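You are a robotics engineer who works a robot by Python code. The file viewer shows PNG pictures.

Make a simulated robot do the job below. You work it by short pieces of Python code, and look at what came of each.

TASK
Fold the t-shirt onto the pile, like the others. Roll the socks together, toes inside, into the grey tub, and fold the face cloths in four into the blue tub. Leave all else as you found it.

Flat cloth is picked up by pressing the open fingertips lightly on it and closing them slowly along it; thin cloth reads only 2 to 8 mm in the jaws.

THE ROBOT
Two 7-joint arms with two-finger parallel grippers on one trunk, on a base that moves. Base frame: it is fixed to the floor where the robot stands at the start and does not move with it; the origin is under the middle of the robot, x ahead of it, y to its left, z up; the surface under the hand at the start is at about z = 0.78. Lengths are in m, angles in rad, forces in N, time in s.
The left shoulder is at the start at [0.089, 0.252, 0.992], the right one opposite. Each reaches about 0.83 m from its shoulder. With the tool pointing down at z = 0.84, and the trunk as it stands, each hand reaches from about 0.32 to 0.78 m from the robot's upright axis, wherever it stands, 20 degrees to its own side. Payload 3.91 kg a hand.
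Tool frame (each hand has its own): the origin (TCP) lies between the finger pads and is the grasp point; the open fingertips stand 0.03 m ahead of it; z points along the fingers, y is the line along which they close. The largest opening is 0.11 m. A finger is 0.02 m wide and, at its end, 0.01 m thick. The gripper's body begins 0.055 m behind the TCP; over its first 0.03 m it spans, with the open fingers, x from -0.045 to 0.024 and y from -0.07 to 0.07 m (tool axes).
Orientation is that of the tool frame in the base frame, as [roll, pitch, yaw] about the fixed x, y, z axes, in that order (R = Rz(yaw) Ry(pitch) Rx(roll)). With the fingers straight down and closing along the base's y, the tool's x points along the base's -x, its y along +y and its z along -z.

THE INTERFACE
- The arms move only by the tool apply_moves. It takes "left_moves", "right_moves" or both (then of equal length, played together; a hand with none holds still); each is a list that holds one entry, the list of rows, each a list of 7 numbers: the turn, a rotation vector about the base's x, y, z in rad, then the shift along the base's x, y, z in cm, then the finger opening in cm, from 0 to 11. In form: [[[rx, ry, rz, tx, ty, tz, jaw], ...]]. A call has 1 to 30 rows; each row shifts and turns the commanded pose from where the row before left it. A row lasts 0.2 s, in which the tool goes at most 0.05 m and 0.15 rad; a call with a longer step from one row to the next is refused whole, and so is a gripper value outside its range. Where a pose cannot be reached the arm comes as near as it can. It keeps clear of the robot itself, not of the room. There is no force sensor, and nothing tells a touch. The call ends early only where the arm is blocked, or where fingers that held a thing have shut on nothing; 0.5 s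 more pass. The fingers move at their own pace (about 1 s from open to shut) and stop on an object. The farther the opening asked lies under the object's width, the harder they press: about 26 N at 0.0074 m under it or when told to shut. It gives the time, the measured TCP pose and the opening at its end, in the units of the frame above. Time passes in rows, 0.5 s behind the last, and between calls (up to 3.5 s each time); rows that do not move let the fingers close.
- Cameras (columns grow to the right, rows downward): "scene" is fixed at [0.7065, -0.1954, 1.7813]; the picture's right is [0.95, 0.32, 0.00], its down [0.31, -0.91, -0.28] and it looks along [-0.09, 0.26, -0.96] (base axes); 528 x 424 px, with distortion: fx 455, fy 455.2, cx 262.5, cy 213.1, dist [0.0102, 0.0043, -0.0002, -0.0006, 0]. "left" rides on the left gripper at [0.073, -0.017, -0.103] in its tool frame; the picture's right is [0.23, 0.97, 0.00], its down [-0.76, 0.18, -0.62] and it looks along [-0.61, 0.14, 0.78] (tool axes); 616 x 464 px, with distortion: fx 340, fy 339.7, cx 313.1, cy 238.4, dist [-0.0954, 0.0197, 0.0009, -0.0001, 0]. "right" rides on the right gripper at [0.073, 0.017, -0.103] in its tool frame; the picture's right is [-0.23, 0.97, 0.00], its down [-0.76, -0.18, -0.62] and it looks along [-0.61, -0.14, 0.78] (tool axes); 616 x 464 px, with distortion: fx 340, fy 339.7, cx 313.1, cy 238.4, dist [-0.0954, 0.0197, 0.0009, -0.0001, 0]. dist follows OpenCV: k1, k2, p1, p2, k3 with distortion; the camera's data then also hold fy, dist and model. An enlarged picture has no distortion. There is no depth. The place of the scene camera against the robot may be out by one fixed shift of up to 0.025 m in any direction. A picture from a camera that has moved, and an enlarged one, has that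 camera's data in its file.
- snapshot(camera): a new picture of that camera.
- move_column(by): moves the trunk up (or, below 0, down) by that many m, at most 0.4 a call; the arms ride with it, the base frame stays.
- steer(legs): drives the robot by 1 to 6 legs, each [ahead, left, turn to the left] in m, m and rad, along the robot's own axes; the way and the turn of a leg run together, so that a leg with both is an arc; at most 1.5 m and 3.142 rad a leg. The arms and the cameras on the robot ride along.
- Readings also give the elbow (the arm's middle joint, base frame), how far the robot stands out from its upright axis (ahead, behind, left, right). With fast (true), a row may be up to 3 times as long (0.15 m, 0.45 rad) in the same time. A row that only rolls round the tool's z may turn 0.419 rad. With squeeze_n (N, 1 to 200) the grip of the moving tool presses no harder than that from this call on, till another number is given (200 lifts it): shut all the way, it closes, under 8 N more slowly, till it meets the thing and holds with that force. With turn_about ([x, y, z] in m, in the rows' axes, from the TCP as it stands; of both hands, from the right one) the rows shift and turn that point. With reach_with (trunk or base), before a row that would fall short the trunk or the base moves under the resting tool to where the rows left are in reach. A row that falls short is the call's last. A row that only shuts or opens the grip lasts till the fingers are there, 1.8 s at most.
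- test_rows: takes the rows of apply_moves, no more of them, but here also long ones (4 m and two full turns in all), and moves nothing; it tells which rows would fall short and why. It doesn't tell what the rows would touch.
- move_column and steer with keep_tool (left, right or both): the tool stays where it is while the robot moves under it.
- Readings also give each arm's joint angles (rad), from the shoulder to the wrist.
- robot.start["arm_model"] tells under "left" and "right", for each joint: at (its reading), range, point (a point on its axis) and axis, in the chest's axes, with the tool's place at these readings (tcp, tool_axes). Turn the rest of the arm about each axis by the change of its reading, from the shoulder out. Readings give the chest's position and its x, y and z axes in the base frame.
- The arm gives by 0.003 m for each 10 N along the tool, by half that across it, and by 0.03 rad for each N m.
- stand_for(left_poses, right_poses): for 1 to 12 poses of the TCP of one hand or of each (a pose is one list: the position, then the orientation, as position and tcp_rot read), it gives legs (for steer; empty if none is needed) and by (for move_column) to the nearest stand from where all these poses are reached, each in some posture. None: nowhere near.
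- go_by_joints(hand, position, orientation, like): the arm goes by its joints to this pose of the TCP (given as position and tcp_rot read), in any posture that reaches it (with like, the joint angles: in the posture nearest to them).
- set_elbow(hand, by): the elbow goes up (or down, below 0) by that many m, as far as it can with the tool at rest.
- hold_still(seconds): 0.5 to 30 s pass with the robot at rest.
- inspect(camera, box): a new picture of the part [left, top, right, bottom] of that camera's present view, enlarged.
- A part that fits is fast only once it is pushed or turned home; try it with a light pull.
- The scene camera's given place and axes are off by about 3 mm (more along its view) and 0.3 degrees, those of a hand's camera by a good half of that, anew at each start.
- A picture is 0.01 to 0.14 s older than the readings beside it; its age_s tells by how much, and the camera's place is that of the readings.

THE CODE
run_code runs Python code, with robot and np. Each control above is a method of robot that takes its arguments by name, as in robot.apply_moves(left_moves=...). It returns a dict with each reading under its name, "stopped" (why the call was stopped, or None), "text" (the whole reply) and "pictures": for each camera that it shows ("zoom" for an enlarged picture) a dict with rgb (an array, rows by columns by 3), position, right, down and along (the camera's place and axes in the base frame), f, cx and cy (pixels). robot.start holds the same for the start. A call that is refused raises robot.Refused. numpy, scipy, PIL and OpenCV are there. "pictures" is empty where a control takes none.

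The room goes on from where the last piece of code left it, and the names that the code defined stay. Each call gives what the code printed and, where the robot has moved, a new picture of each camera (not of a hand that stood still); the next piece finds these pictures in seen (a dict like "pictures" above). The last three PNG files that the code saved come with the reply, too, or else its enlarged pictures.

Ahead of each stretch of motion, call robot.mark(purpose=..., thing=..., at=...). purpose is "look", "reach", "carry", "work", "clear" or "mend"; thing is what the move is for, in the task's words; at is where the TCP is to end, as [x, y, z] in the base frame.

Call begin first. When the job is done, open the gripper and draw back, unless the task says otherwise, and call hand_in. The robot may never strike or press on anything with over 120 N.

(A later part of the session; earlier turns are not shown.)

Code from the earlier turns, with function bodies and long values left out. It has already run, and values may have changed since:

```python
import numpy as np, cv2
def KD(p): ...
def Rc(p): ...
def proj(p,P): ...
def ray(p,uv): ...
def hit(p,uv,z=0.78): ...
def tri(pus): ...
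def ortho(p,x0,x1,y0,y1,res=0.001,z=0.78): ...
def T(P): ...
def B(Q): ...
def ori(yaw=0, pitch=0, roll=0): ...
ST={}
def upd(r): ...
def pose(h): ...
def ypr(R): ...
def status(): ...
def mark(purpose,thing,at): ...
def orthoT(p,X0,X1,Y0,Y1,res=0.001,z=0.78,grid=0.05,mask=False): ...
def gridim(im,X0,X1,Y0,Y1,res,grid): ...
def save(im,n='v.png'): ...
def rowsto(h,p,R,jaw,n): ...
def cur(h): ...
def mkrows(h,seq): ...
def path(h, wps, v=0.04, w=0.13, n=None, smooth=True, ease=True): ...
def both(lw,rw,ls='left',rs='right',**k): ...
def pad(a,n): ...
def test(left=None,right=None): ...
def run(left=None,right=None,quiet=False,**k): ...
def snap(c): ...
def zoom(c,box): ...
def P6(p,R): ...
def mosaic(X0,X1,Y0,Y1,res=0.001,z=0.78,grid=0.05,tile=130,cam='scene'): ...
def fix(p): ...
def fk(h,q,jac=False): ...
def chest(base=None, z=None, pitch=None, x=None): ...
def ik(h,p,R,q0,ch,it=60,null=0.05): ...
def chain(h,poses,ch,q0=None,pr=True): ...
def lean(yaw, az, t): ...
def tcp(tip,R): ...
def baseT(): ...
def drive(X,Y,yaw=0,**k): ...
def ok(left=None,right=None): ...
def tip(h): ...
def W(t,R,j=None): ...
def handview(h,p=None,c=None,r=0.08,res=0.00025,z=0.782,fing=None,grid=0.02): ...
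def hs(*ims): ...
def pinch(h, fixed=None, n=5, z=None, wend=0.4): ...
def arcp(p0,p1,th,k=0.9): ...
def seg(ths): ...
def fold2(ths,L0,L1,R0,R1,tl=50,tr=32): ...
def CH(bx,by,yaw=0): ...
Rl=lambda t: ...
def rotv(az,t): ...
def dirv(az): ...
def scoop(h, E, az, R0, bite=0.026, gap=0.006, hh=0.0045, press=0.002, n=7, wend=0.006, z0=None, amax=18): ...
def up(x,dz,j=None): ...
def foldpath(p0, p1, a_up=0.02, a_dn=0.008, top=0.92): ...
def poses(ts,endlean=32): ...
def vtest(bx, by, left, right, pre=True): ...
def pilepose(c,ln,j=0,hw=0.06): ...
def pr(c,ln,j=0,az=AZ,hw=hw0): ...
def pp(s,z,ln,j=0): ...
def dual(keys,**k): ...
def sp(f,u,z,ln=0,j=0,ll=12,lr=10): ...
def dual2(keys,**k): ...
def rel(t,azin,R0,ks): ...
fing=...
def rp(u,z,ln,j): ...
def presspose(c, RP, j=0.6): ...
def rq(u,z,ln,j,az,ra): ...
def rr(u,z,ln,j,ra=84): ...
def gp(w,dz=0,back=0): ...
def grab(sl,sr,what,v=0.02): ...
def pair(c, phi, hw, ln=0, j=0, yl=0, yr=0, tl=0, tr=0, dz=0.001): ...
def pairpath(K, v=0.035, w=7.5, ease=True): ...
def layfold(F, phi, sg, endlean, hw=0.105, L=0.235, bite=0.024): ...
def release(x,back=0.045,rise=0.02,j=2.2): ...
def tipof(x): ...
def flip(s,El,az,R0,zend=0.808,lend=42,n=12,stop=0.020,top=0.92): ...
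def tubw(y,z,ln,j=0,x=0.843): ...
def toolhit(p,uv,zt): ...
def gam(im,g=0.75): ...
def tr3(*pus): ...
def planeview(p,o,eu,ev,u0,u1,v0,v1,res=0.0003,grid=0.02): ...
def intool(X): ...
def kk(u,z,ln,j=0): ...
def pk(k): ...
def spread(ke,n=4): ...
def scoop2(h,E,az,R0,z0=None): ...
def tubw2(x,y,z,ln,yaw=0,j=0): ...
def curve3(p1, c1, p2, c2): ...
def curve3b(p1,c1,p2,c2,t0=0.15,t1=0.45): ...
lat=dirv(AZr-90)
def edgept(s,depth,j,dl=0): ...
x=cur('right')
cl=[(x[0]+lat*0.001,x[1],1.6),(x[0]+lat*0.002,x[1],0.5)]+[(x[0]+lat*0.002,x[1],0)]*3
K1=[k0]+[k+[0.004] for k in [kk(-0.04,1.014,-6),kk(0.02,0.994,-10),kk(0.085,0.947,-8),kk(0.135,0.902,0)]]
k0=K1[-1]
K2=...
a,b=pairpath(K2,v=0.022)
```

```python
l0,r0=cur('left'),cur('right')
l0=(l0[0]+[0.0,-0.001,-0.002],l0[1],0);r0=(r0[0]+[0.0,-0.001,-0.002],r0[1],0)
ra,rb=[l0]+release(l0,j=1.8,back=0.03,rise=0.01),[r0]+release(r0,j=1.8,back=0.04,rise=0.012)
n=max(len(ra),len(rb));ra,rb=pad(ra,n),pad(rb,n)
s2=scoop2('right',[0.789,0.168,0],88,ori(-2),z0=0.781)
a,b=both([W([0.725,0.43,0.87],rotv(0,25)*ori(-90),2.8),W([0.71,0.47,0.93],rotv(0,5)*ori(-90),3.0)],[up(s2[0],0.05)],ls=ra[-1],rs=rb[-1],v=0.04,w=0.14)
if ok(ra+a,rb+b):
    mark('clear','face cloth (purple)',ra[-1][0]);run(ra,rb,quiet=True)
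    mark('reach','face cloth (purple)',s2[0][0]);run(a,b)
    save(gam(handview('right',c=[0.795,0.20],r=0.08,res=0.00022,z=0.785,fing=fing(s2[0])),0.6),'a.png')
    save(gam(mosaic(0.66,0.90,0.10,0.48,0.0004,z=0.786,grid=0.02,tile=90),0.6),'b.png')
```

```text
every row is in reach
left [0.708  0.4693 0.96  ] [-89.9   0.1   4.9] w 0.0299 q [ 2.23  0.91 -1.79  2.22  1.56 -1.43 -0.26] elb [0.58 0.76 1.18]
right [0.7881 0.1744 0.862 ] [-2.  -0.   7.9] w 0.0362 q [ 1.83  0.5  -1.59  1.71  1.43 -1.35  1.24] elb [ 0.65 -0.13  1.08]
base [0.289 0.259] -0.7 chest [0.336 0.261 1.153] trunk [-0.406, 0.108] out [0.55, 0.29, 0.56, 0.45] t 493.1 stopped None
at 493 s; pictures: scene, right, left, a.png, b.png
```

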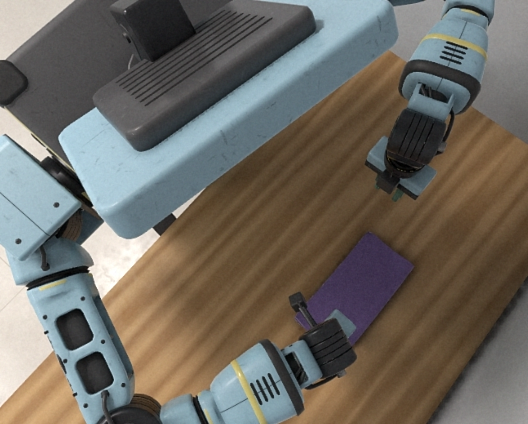

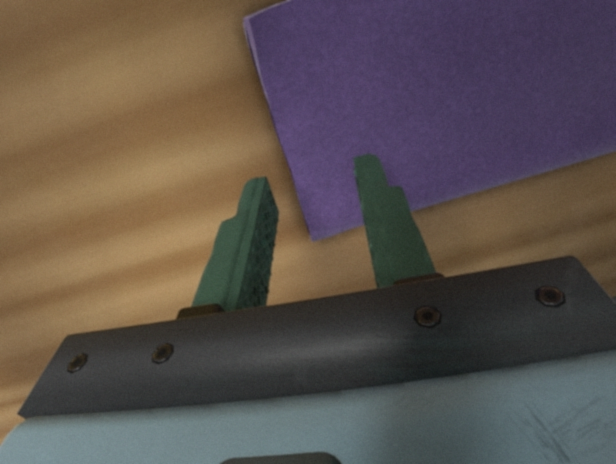

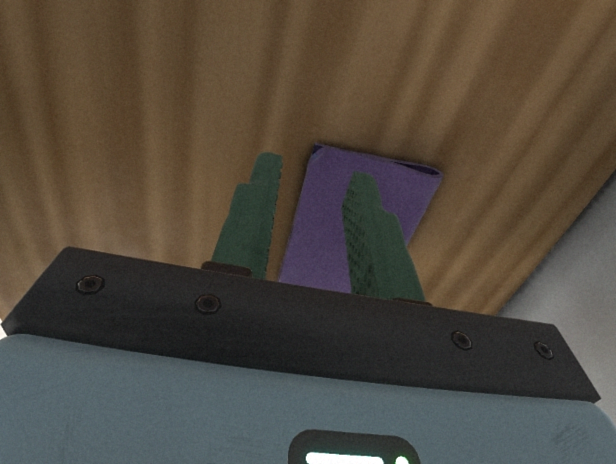

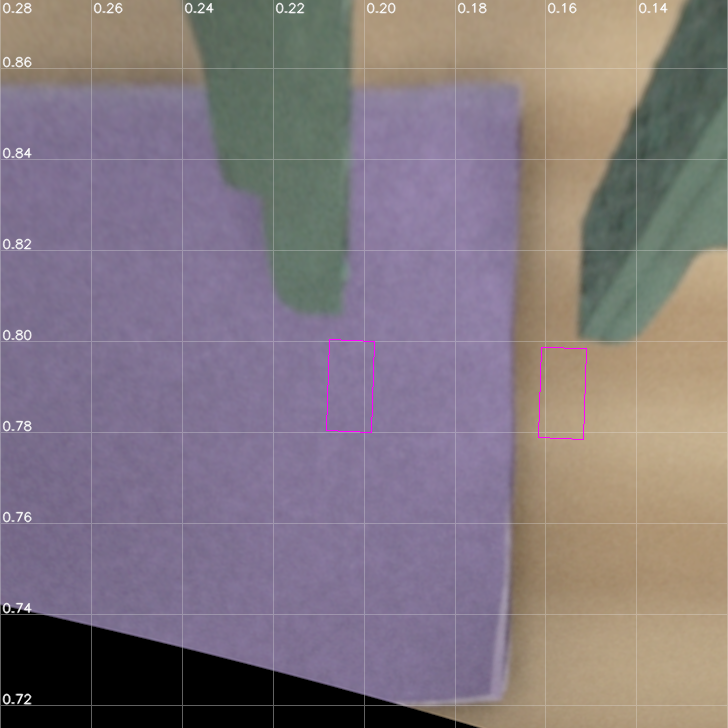

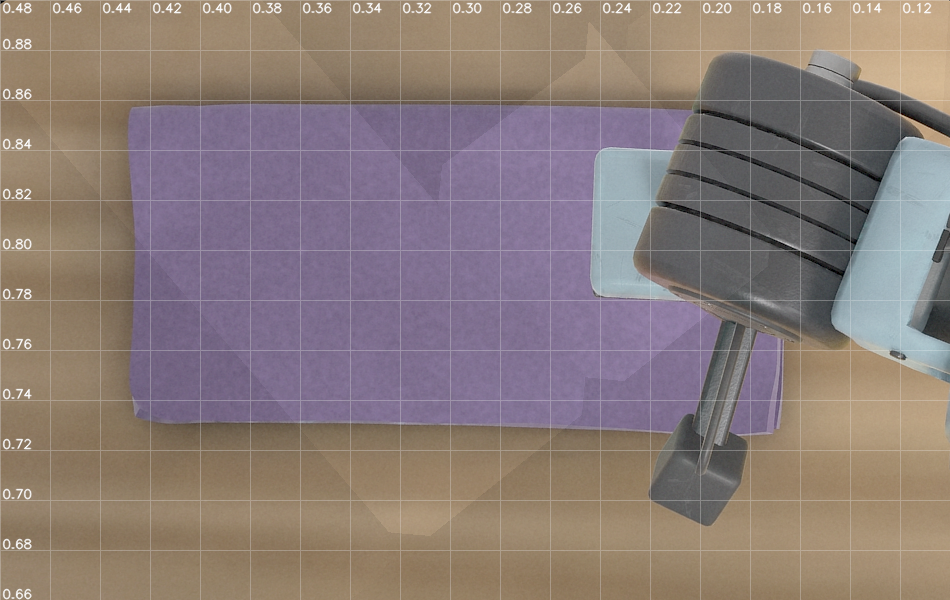

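```python
save(gam(zoom('left',[280,120,400,210])['rgb'],0.55),'c.png')
s2=scoop2('right',[0.788,0.167,0],88,ori(-2),z0=0.781)
a=path('right',[up(s2[0],0.012),s2[0]],v=0.02)+[s2[0]]+s2[1:]+[s2[-1]]
run(None,a,quiet=True);print('w',ST['right_width'],tip('right'))
save(gam(zoom('right',[210,30,420,230])['rgb'],0.6),'a.png')
if ST['right_width']>0.005:
    a=path('right',[W([0.789,0.198,0.815],rotv(88,16)*ori(-2),0)],v=0.012)
    mark('carry','face cloth (purple)',[0.843,-0.40,0.87]);run(None,a)
    save(gam(zoom('right',[170,10,440,230])['rgb'],0.6),'b.png')
```

```text
w 0.0094 [0.78755881 0.192276   0.78485202]
left [0.708  0.4691 0.9602] [-89.9  -0.    5. ] w 0.0299 q [ 2.24  0.91 -1.79  2.22  1.56 -1.43 -0.26] elb [0.58 0.76 1.18]
right [0.787  0.1886 0.8445] [-1.9  0.2 15.9] w 0.0092 q [ 1.75  0.53 -1.56  1.71  1.42 -1.22  1.2 ] elb [ 0.64 -0.14  1.06]
base [0.289 0.259] -0.7 chest [0.336 0.261 1.152] trunk [-0.406, 0.108] out [0.55, 0.29, 0.56, 0.46] t 502.5 stopped None
at 503 s; pictures: scene, right, c.png, a.png, b.png
```

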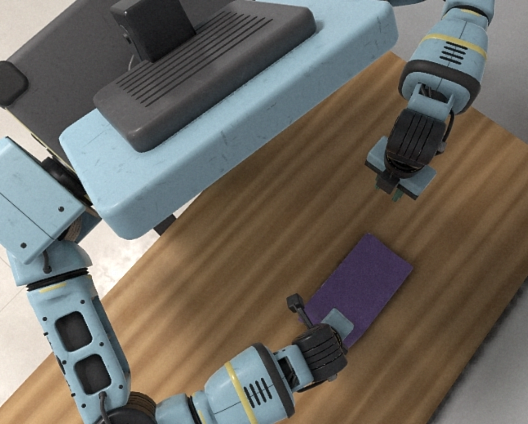

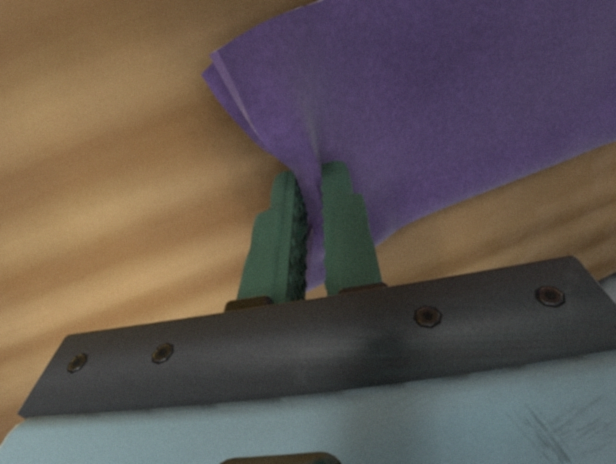

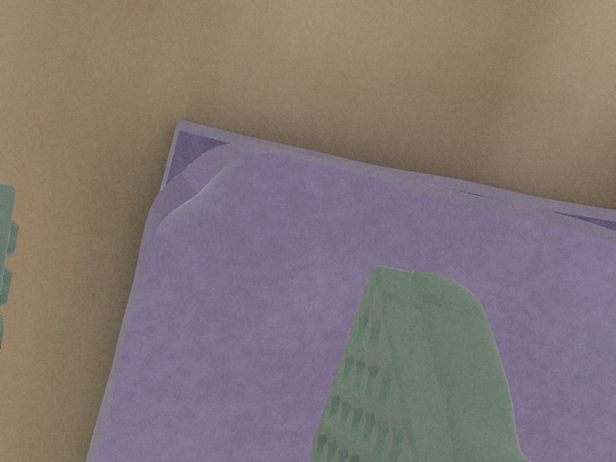

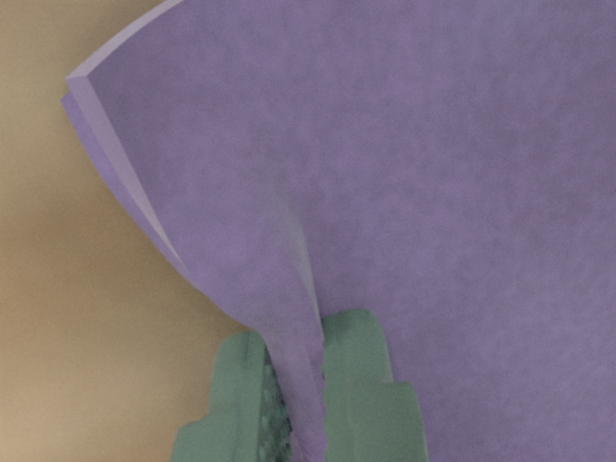

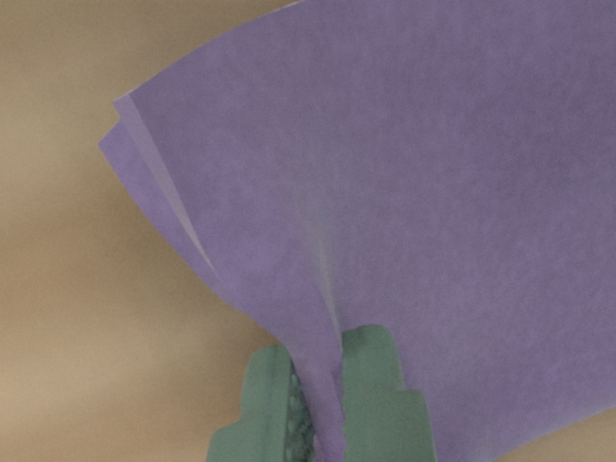

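```python
a=path('right',[W([0.79,0.21,0.87],rotv(88,14)*ori(-2),0),W([0.80,0.17,0.99],rotv(88,10)*ori(-3),0),W([0.83,-0.03,1.128],rotv(86,7)*ori(-4),0)],v=0.028)
if ok(None,a):
    run(None,a,quiet=True)
    drive(0.289,0.05)
    a=path('right',[tubw2(0.852,-0.355,1.128,5,-6),tubw2(0.853,-0.366,1.085,5,-6)],v=0.022)
    if ok(None,a):
        run(None,a)
        q=zoom('right',[150,0,450,230]);save(gam(q['rgb']),'a.png')
```

```text
every row is in reach
base [0.295 0.047 0.134]
every row is in reach
left [0.7066 0.2618 0.9602] [-89.3  -0.    4.9] w 0.0299 q [ 2.26  0.91 -1.8   2.22  1.57 -1.42 -0.26] elb [0.58 0.55 1.18]
right [ 0.8525 -0.3674  1.1154] [-5.8 -0.1  5.2] w 0.0094 q [ 2.31  0.95 -1.49  1.27  1.72 -1.87  0.47] elb [ 0.57 -0.45  1.2 ]
base [0.295 0.048] 0.1 chest [0.338 0.05  1.15 ] trunk [-0.405, 0.11] out [0.61, 0.29, 0.56, 0.57] t 510.9 stopped None
at 511 s; pictures: scene, right, left, a.png
```

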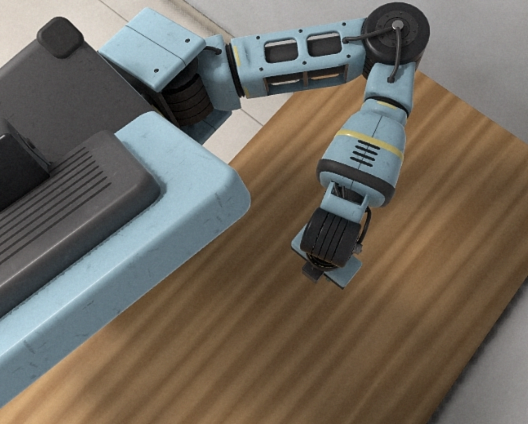

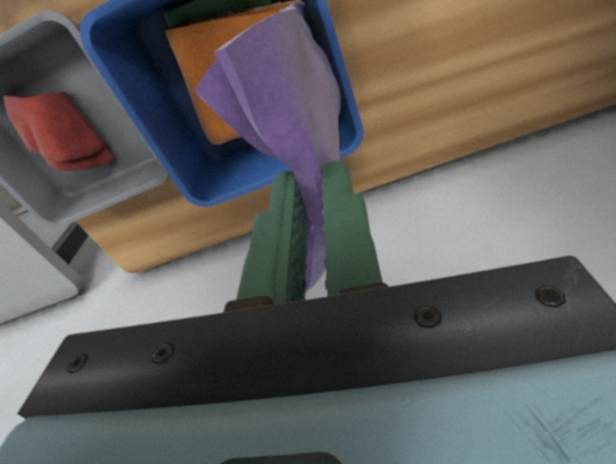

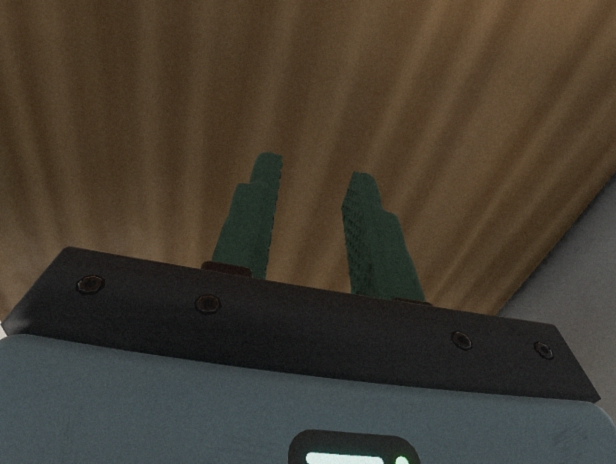

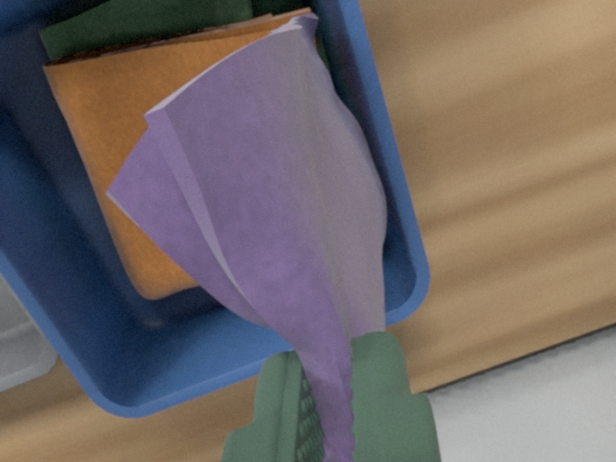

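```python
print(T(q['position']))
print('end',T(hit(q,[[318,17],[300,18]],0.853)).round(3))
print('bulge',[T(hit(q,[[386,215]],z)).round(3).tolist() for z in(0.86,0.95,1.0,1.04)])
print('orange',T(hit(q,[[310,10],[46,65],[150,298]],0.82)).round(3))
```

```text
[ 0.78109261 -0.35256504  1.2204    ]
end [[ 0.797 -0.333  0.853]
 [ 0.795 -0.341  0.853]]
bulge [[[0.892, -0.328, 0.86]], [[0.864, -0.334, 0.95]], [[0.849, -0.337, 1.0]], [[0.836, -0.34, 1.04]]]
orange [[ 0.794 -0.334  0.82 ]
 [ 0.771 -0.47   0.82 ]
 [ 0.9   -0.482  0.82 ]]
at 511 s; pictures: none, as the robot has not moved
```

```python
a=path('right',[tubw2(0.852,-0.386,1.060,6,-6),tubw2(0.850,-0.408,1.044,8,-6),tubw2(0.846,-0.445,1.022,10,-6),tubw2(0.840,-0.492,0.984,8,-6),tubw2(0.838,-0.508,0.957,3,-6)],v=0.018)
if ok(None,a):
    mark('work','face cloth (purple)',[0.85,-0.38,0.88]);run(None,a)
    p=snap('right');save(gam(orthoT(p,0.72,0.96,-0.54,-0.30,0.0004,0.83,0.02)),'a.png')
```

```text
every row is in reach
left [0.7066 0.2618 0.9602] [-89.3  -0.    4.9] w 0.0299 q [ 2.26  0.91 -1.8   2.22  1.57 -1.42 -0.26] elb [0.58 0.55 1.18]
right [ 0.8381 -0.5082  0.9875] [-6. -0.  3.] w 0.0094 q [ 2.09  1.12 -1.54  1.11  1.61 -1.65  0.11] elb [ 0.53 -0.49  1.15]
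base [0.295 0.048] 0.1 chest [0.338 0.05  1.15 ] trunk [-0.405, 0.11] out [0.59, 0.29, 0.56, 0.63] t 515.7 stopped None
at 516 s; pictures: scene, right, a.png
```

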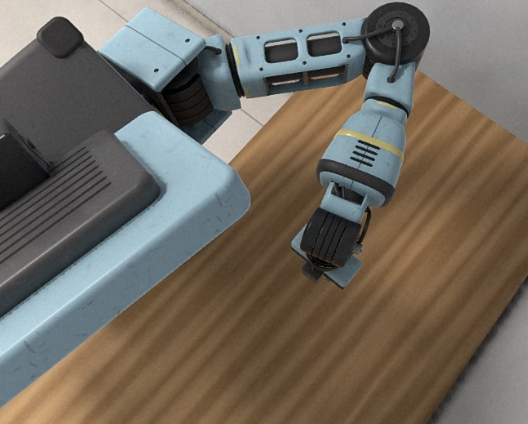

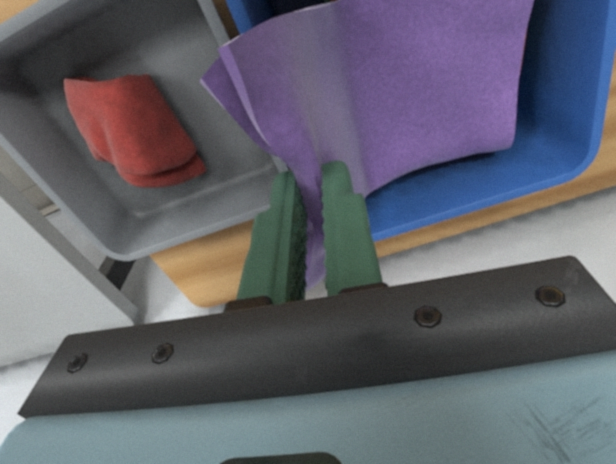

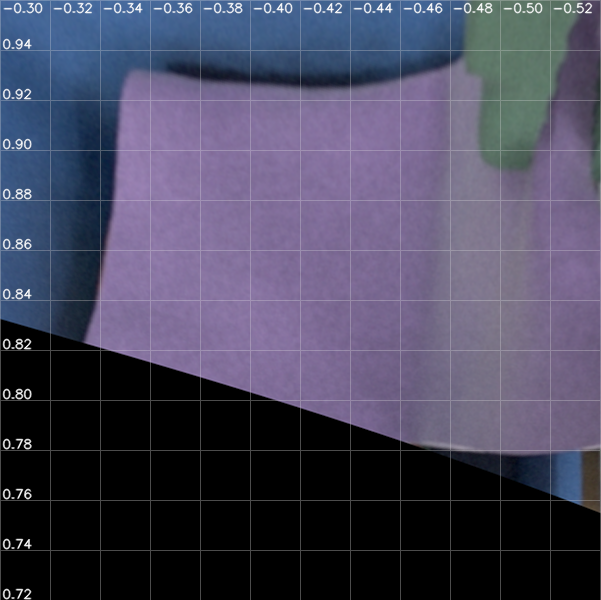

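```python
a=path('right',[tubw2(0.840,-0.497,0.942,0,-7),tubw2(0.846,-0.462,0.928,-14,-8),tubw2(0.855,-0.410,0.895,-29,-9),tubw2(0.860,-0.382,0.868,-32,-9),tubw2(0.861,-0.374,0.856,-31,-9)],v=0.018)
if ok(None,a):
    run(None,a)
    p=snap('right');save(gam(orthoT(p,0.72,0.96,-0.54,-0.30,0.0004,0.838,0.02)),'a.png')
```

```text
every row is in reach
left [0.7067 0.2617 0.9602] [-89.3  -0.    5. ] w 0.0299 q [ 2.25  0.9  -1.8   2.22  1.56 -1.42 -0.26] elb [0.58 0.55 1.18]
right [ 0.8638 -0.3573  0.8818] [ -9.4  -0.1 -30.9] w 0.01 q [ 1.98  0.76 -1.79  1.36  1.21 -1.7   0.8 ] elb [ 0.62 -0.41  1.12]
base [0.295 0.048] 0.1 chest [0.337 0.05  1.15 ] trunk [-0.405, 0.11] out [0.64, 0.29, 0.56, 0.53] t 518.6 stopped None
at 519 s; pictures: scene, right, a.png
```

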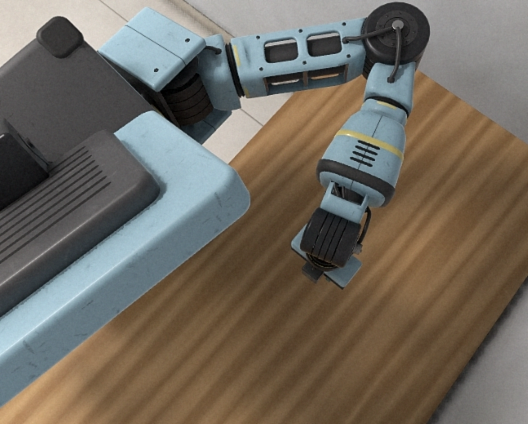

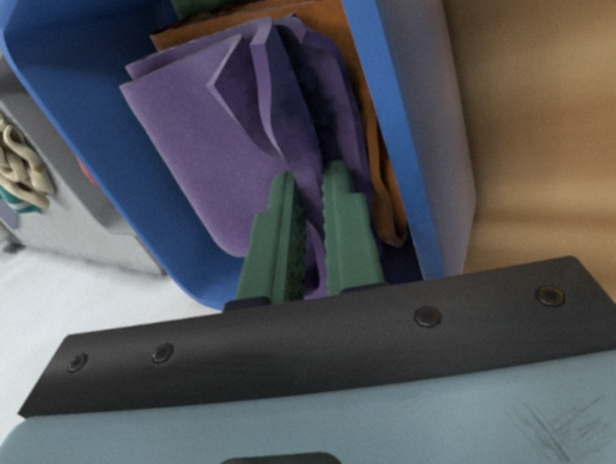

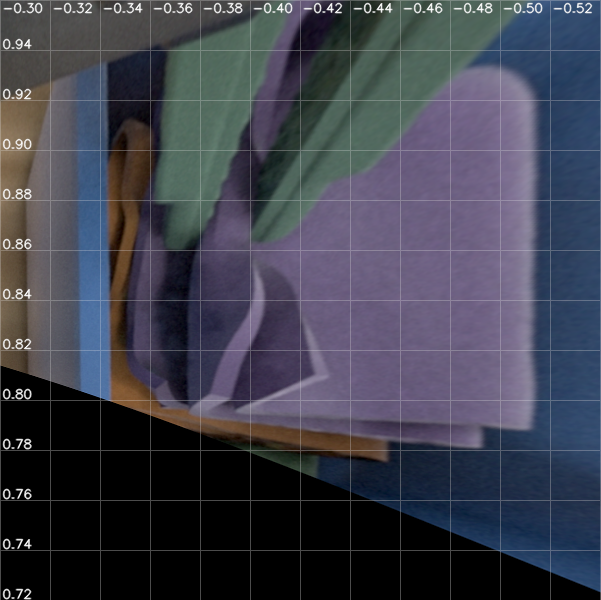

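```python
x=cur('right');z=x[1].apply([0,0,1]);x=(x[0]+[0,0.003,-0.002],x[1],0)
a=[x,up(x,0.002,1.7),up(x,0.005,2.5),up(x,0.005,2.5)]
a+=path(a[-1],[(x[0]-z*0.045+[0,0,0.005],x[1],2.5),W([0.80,-0.385,0.985],ori(0),3.2)],v=0.025)
if ok(None,a):
    mark('clear','face cloth (purple)',a[-1][0]);run(None,a)
    q=zoom('right',[110,0,450,260]);save(gam(orthoT(q,0.72,0.96,-0.54,-0.30,0.0004,0.84,0.02)),'a.png');save(gam(q['rgb']),'b.png')
```

```text
every row is in reach
left [0.7067 0.2621 0.96  ] [-89.3  -0.    4.9] w 0.0299 q [ 2.25  0.9  -1.8   2.22  1.56 -1.42 -0.26] elb [0.58 0.55 1.19]
right [ 0.8001 -0.3837  1.0159] [-0.1 -0.   0.1] w 0.0316 q [ 2.12  1.17 -1.51  1.63  1.62 -1.71  0.47] elb [ 0.52 -0.5   1.16]
base [0.295 0.048] 0.1 chest [0.337 0.05  1.152] trunk [-0.405, 0.11] out [0.56, 0.29, 0.56, 0.61] t 521.5 stopped None
at 521 s; pictures: scene, right, a.png, b.png
```

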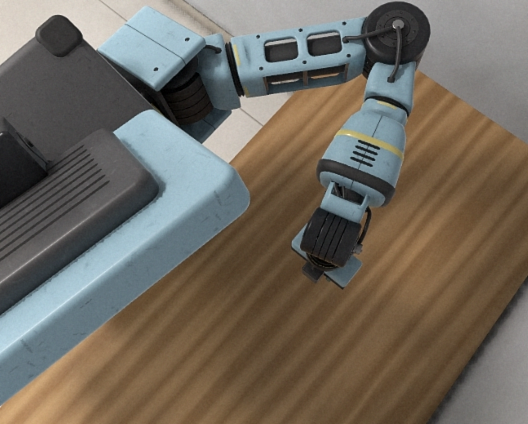

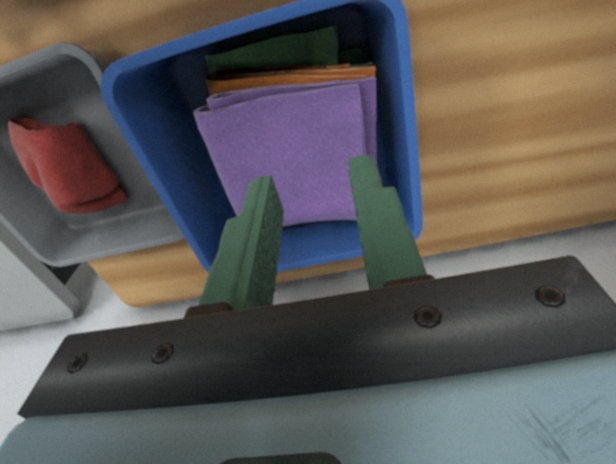

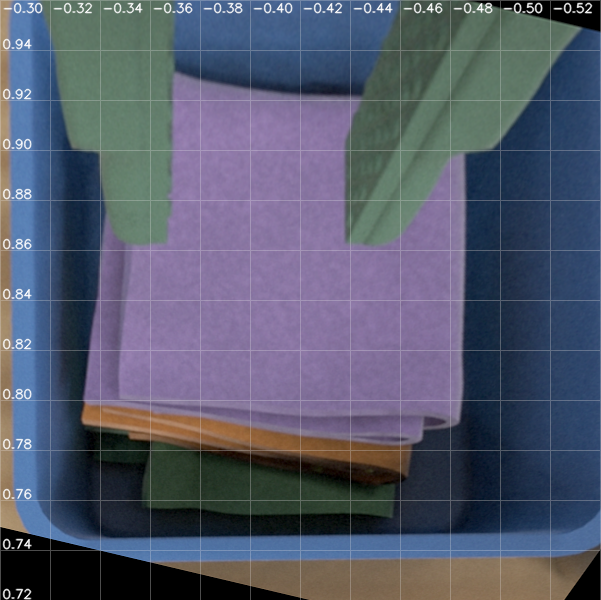

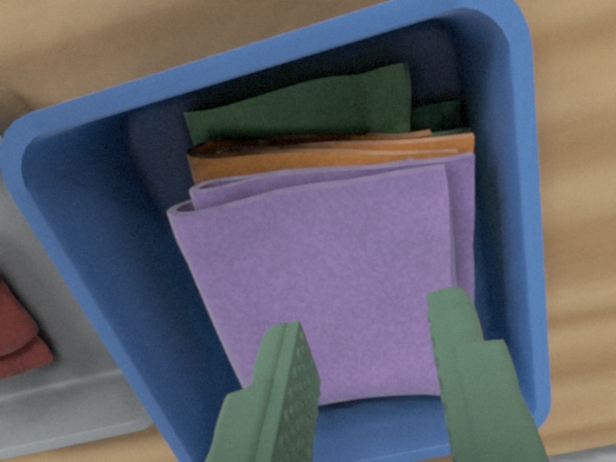

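```python
save(gam(zoom('right',[0,70,190,250])['rgb']),'a.png')
a=path('right',[W([0.68,-0.33,1.03],rotv(-115,18)*ori(-20),6.0)],v=0.035)
if ok(None,a):
    mark('clear','face cloth (purple)',a[-1][0]);run(None,a)
    p=snap('right');save(gam(orthoT(p,0.36,1.08,-1.1,-0.2,0.001,0.82,0.1)),'b.png')
```

```text
every row is in reach
left [0.7066 0.2618 0.9605] [-89.3  -0.    5. ] w 0.0299 q [ 2.26  0.91 -1.8   2.22  1.57 -1.43 -0.26] elb [0.58 0.55 1.18]
right [ 0.6837 -0.3205  1.059 ] [-20.2  -1.6 -18.2] w 0.0597 q [ 2.4   1.17 -1.67  2.1   1.75 -2.01  1.28] elb [ 0.51 -0.5   1.19]
base [0.295 0.048] 0.1 chest [0.338 0.05  1.148] trunk [-0.405, 0.11] out [0.47, 0.29, 0.56, 0.62] t 522.9 stopped None
at 523 s; pictures: scene, right, a.png, b.png
```

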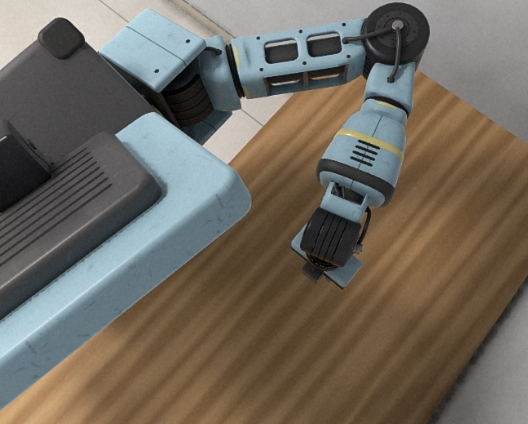

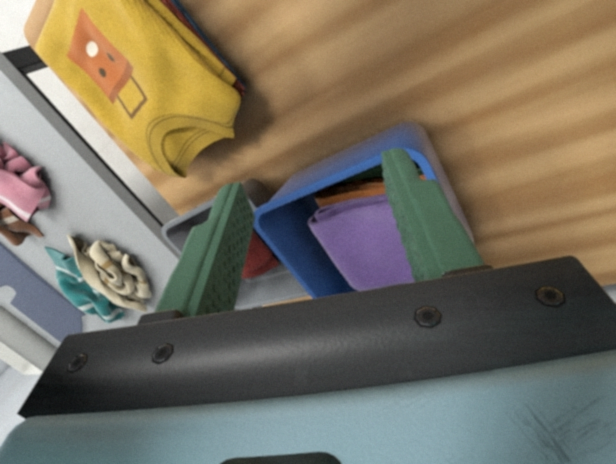

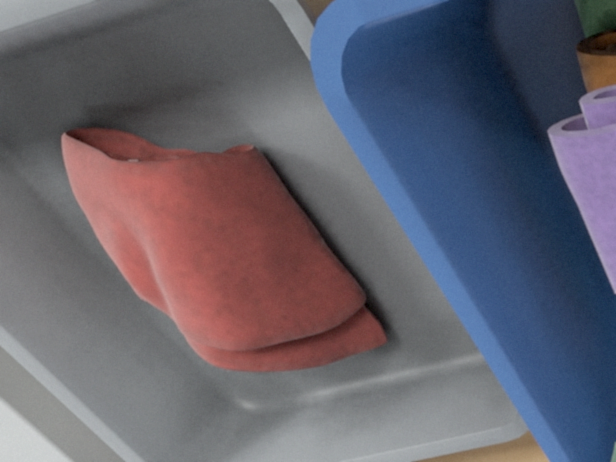

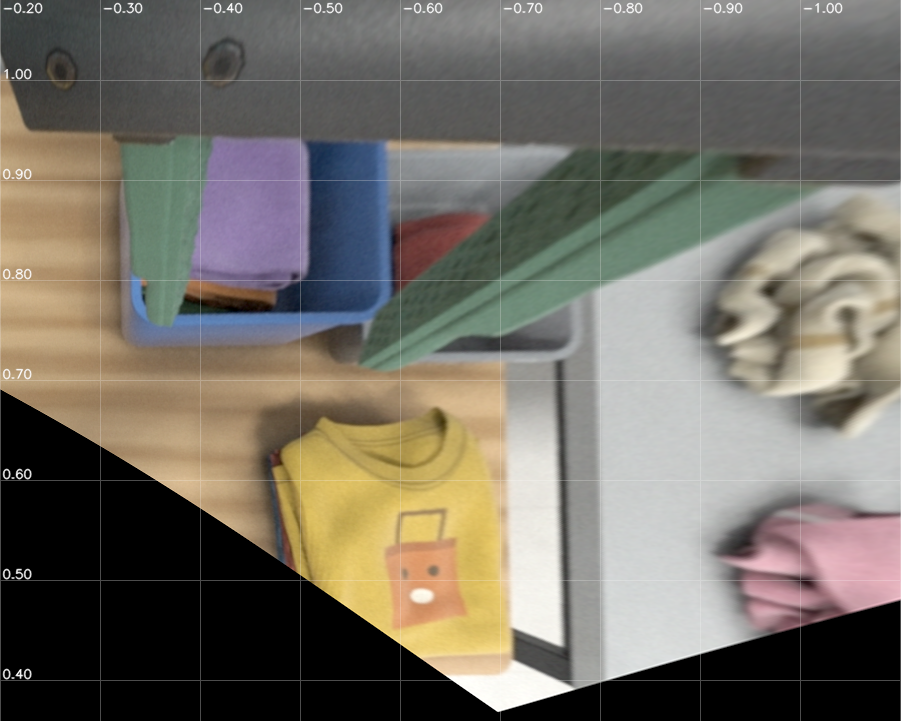

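Request:
hand_in()

```text
Handed in.
```

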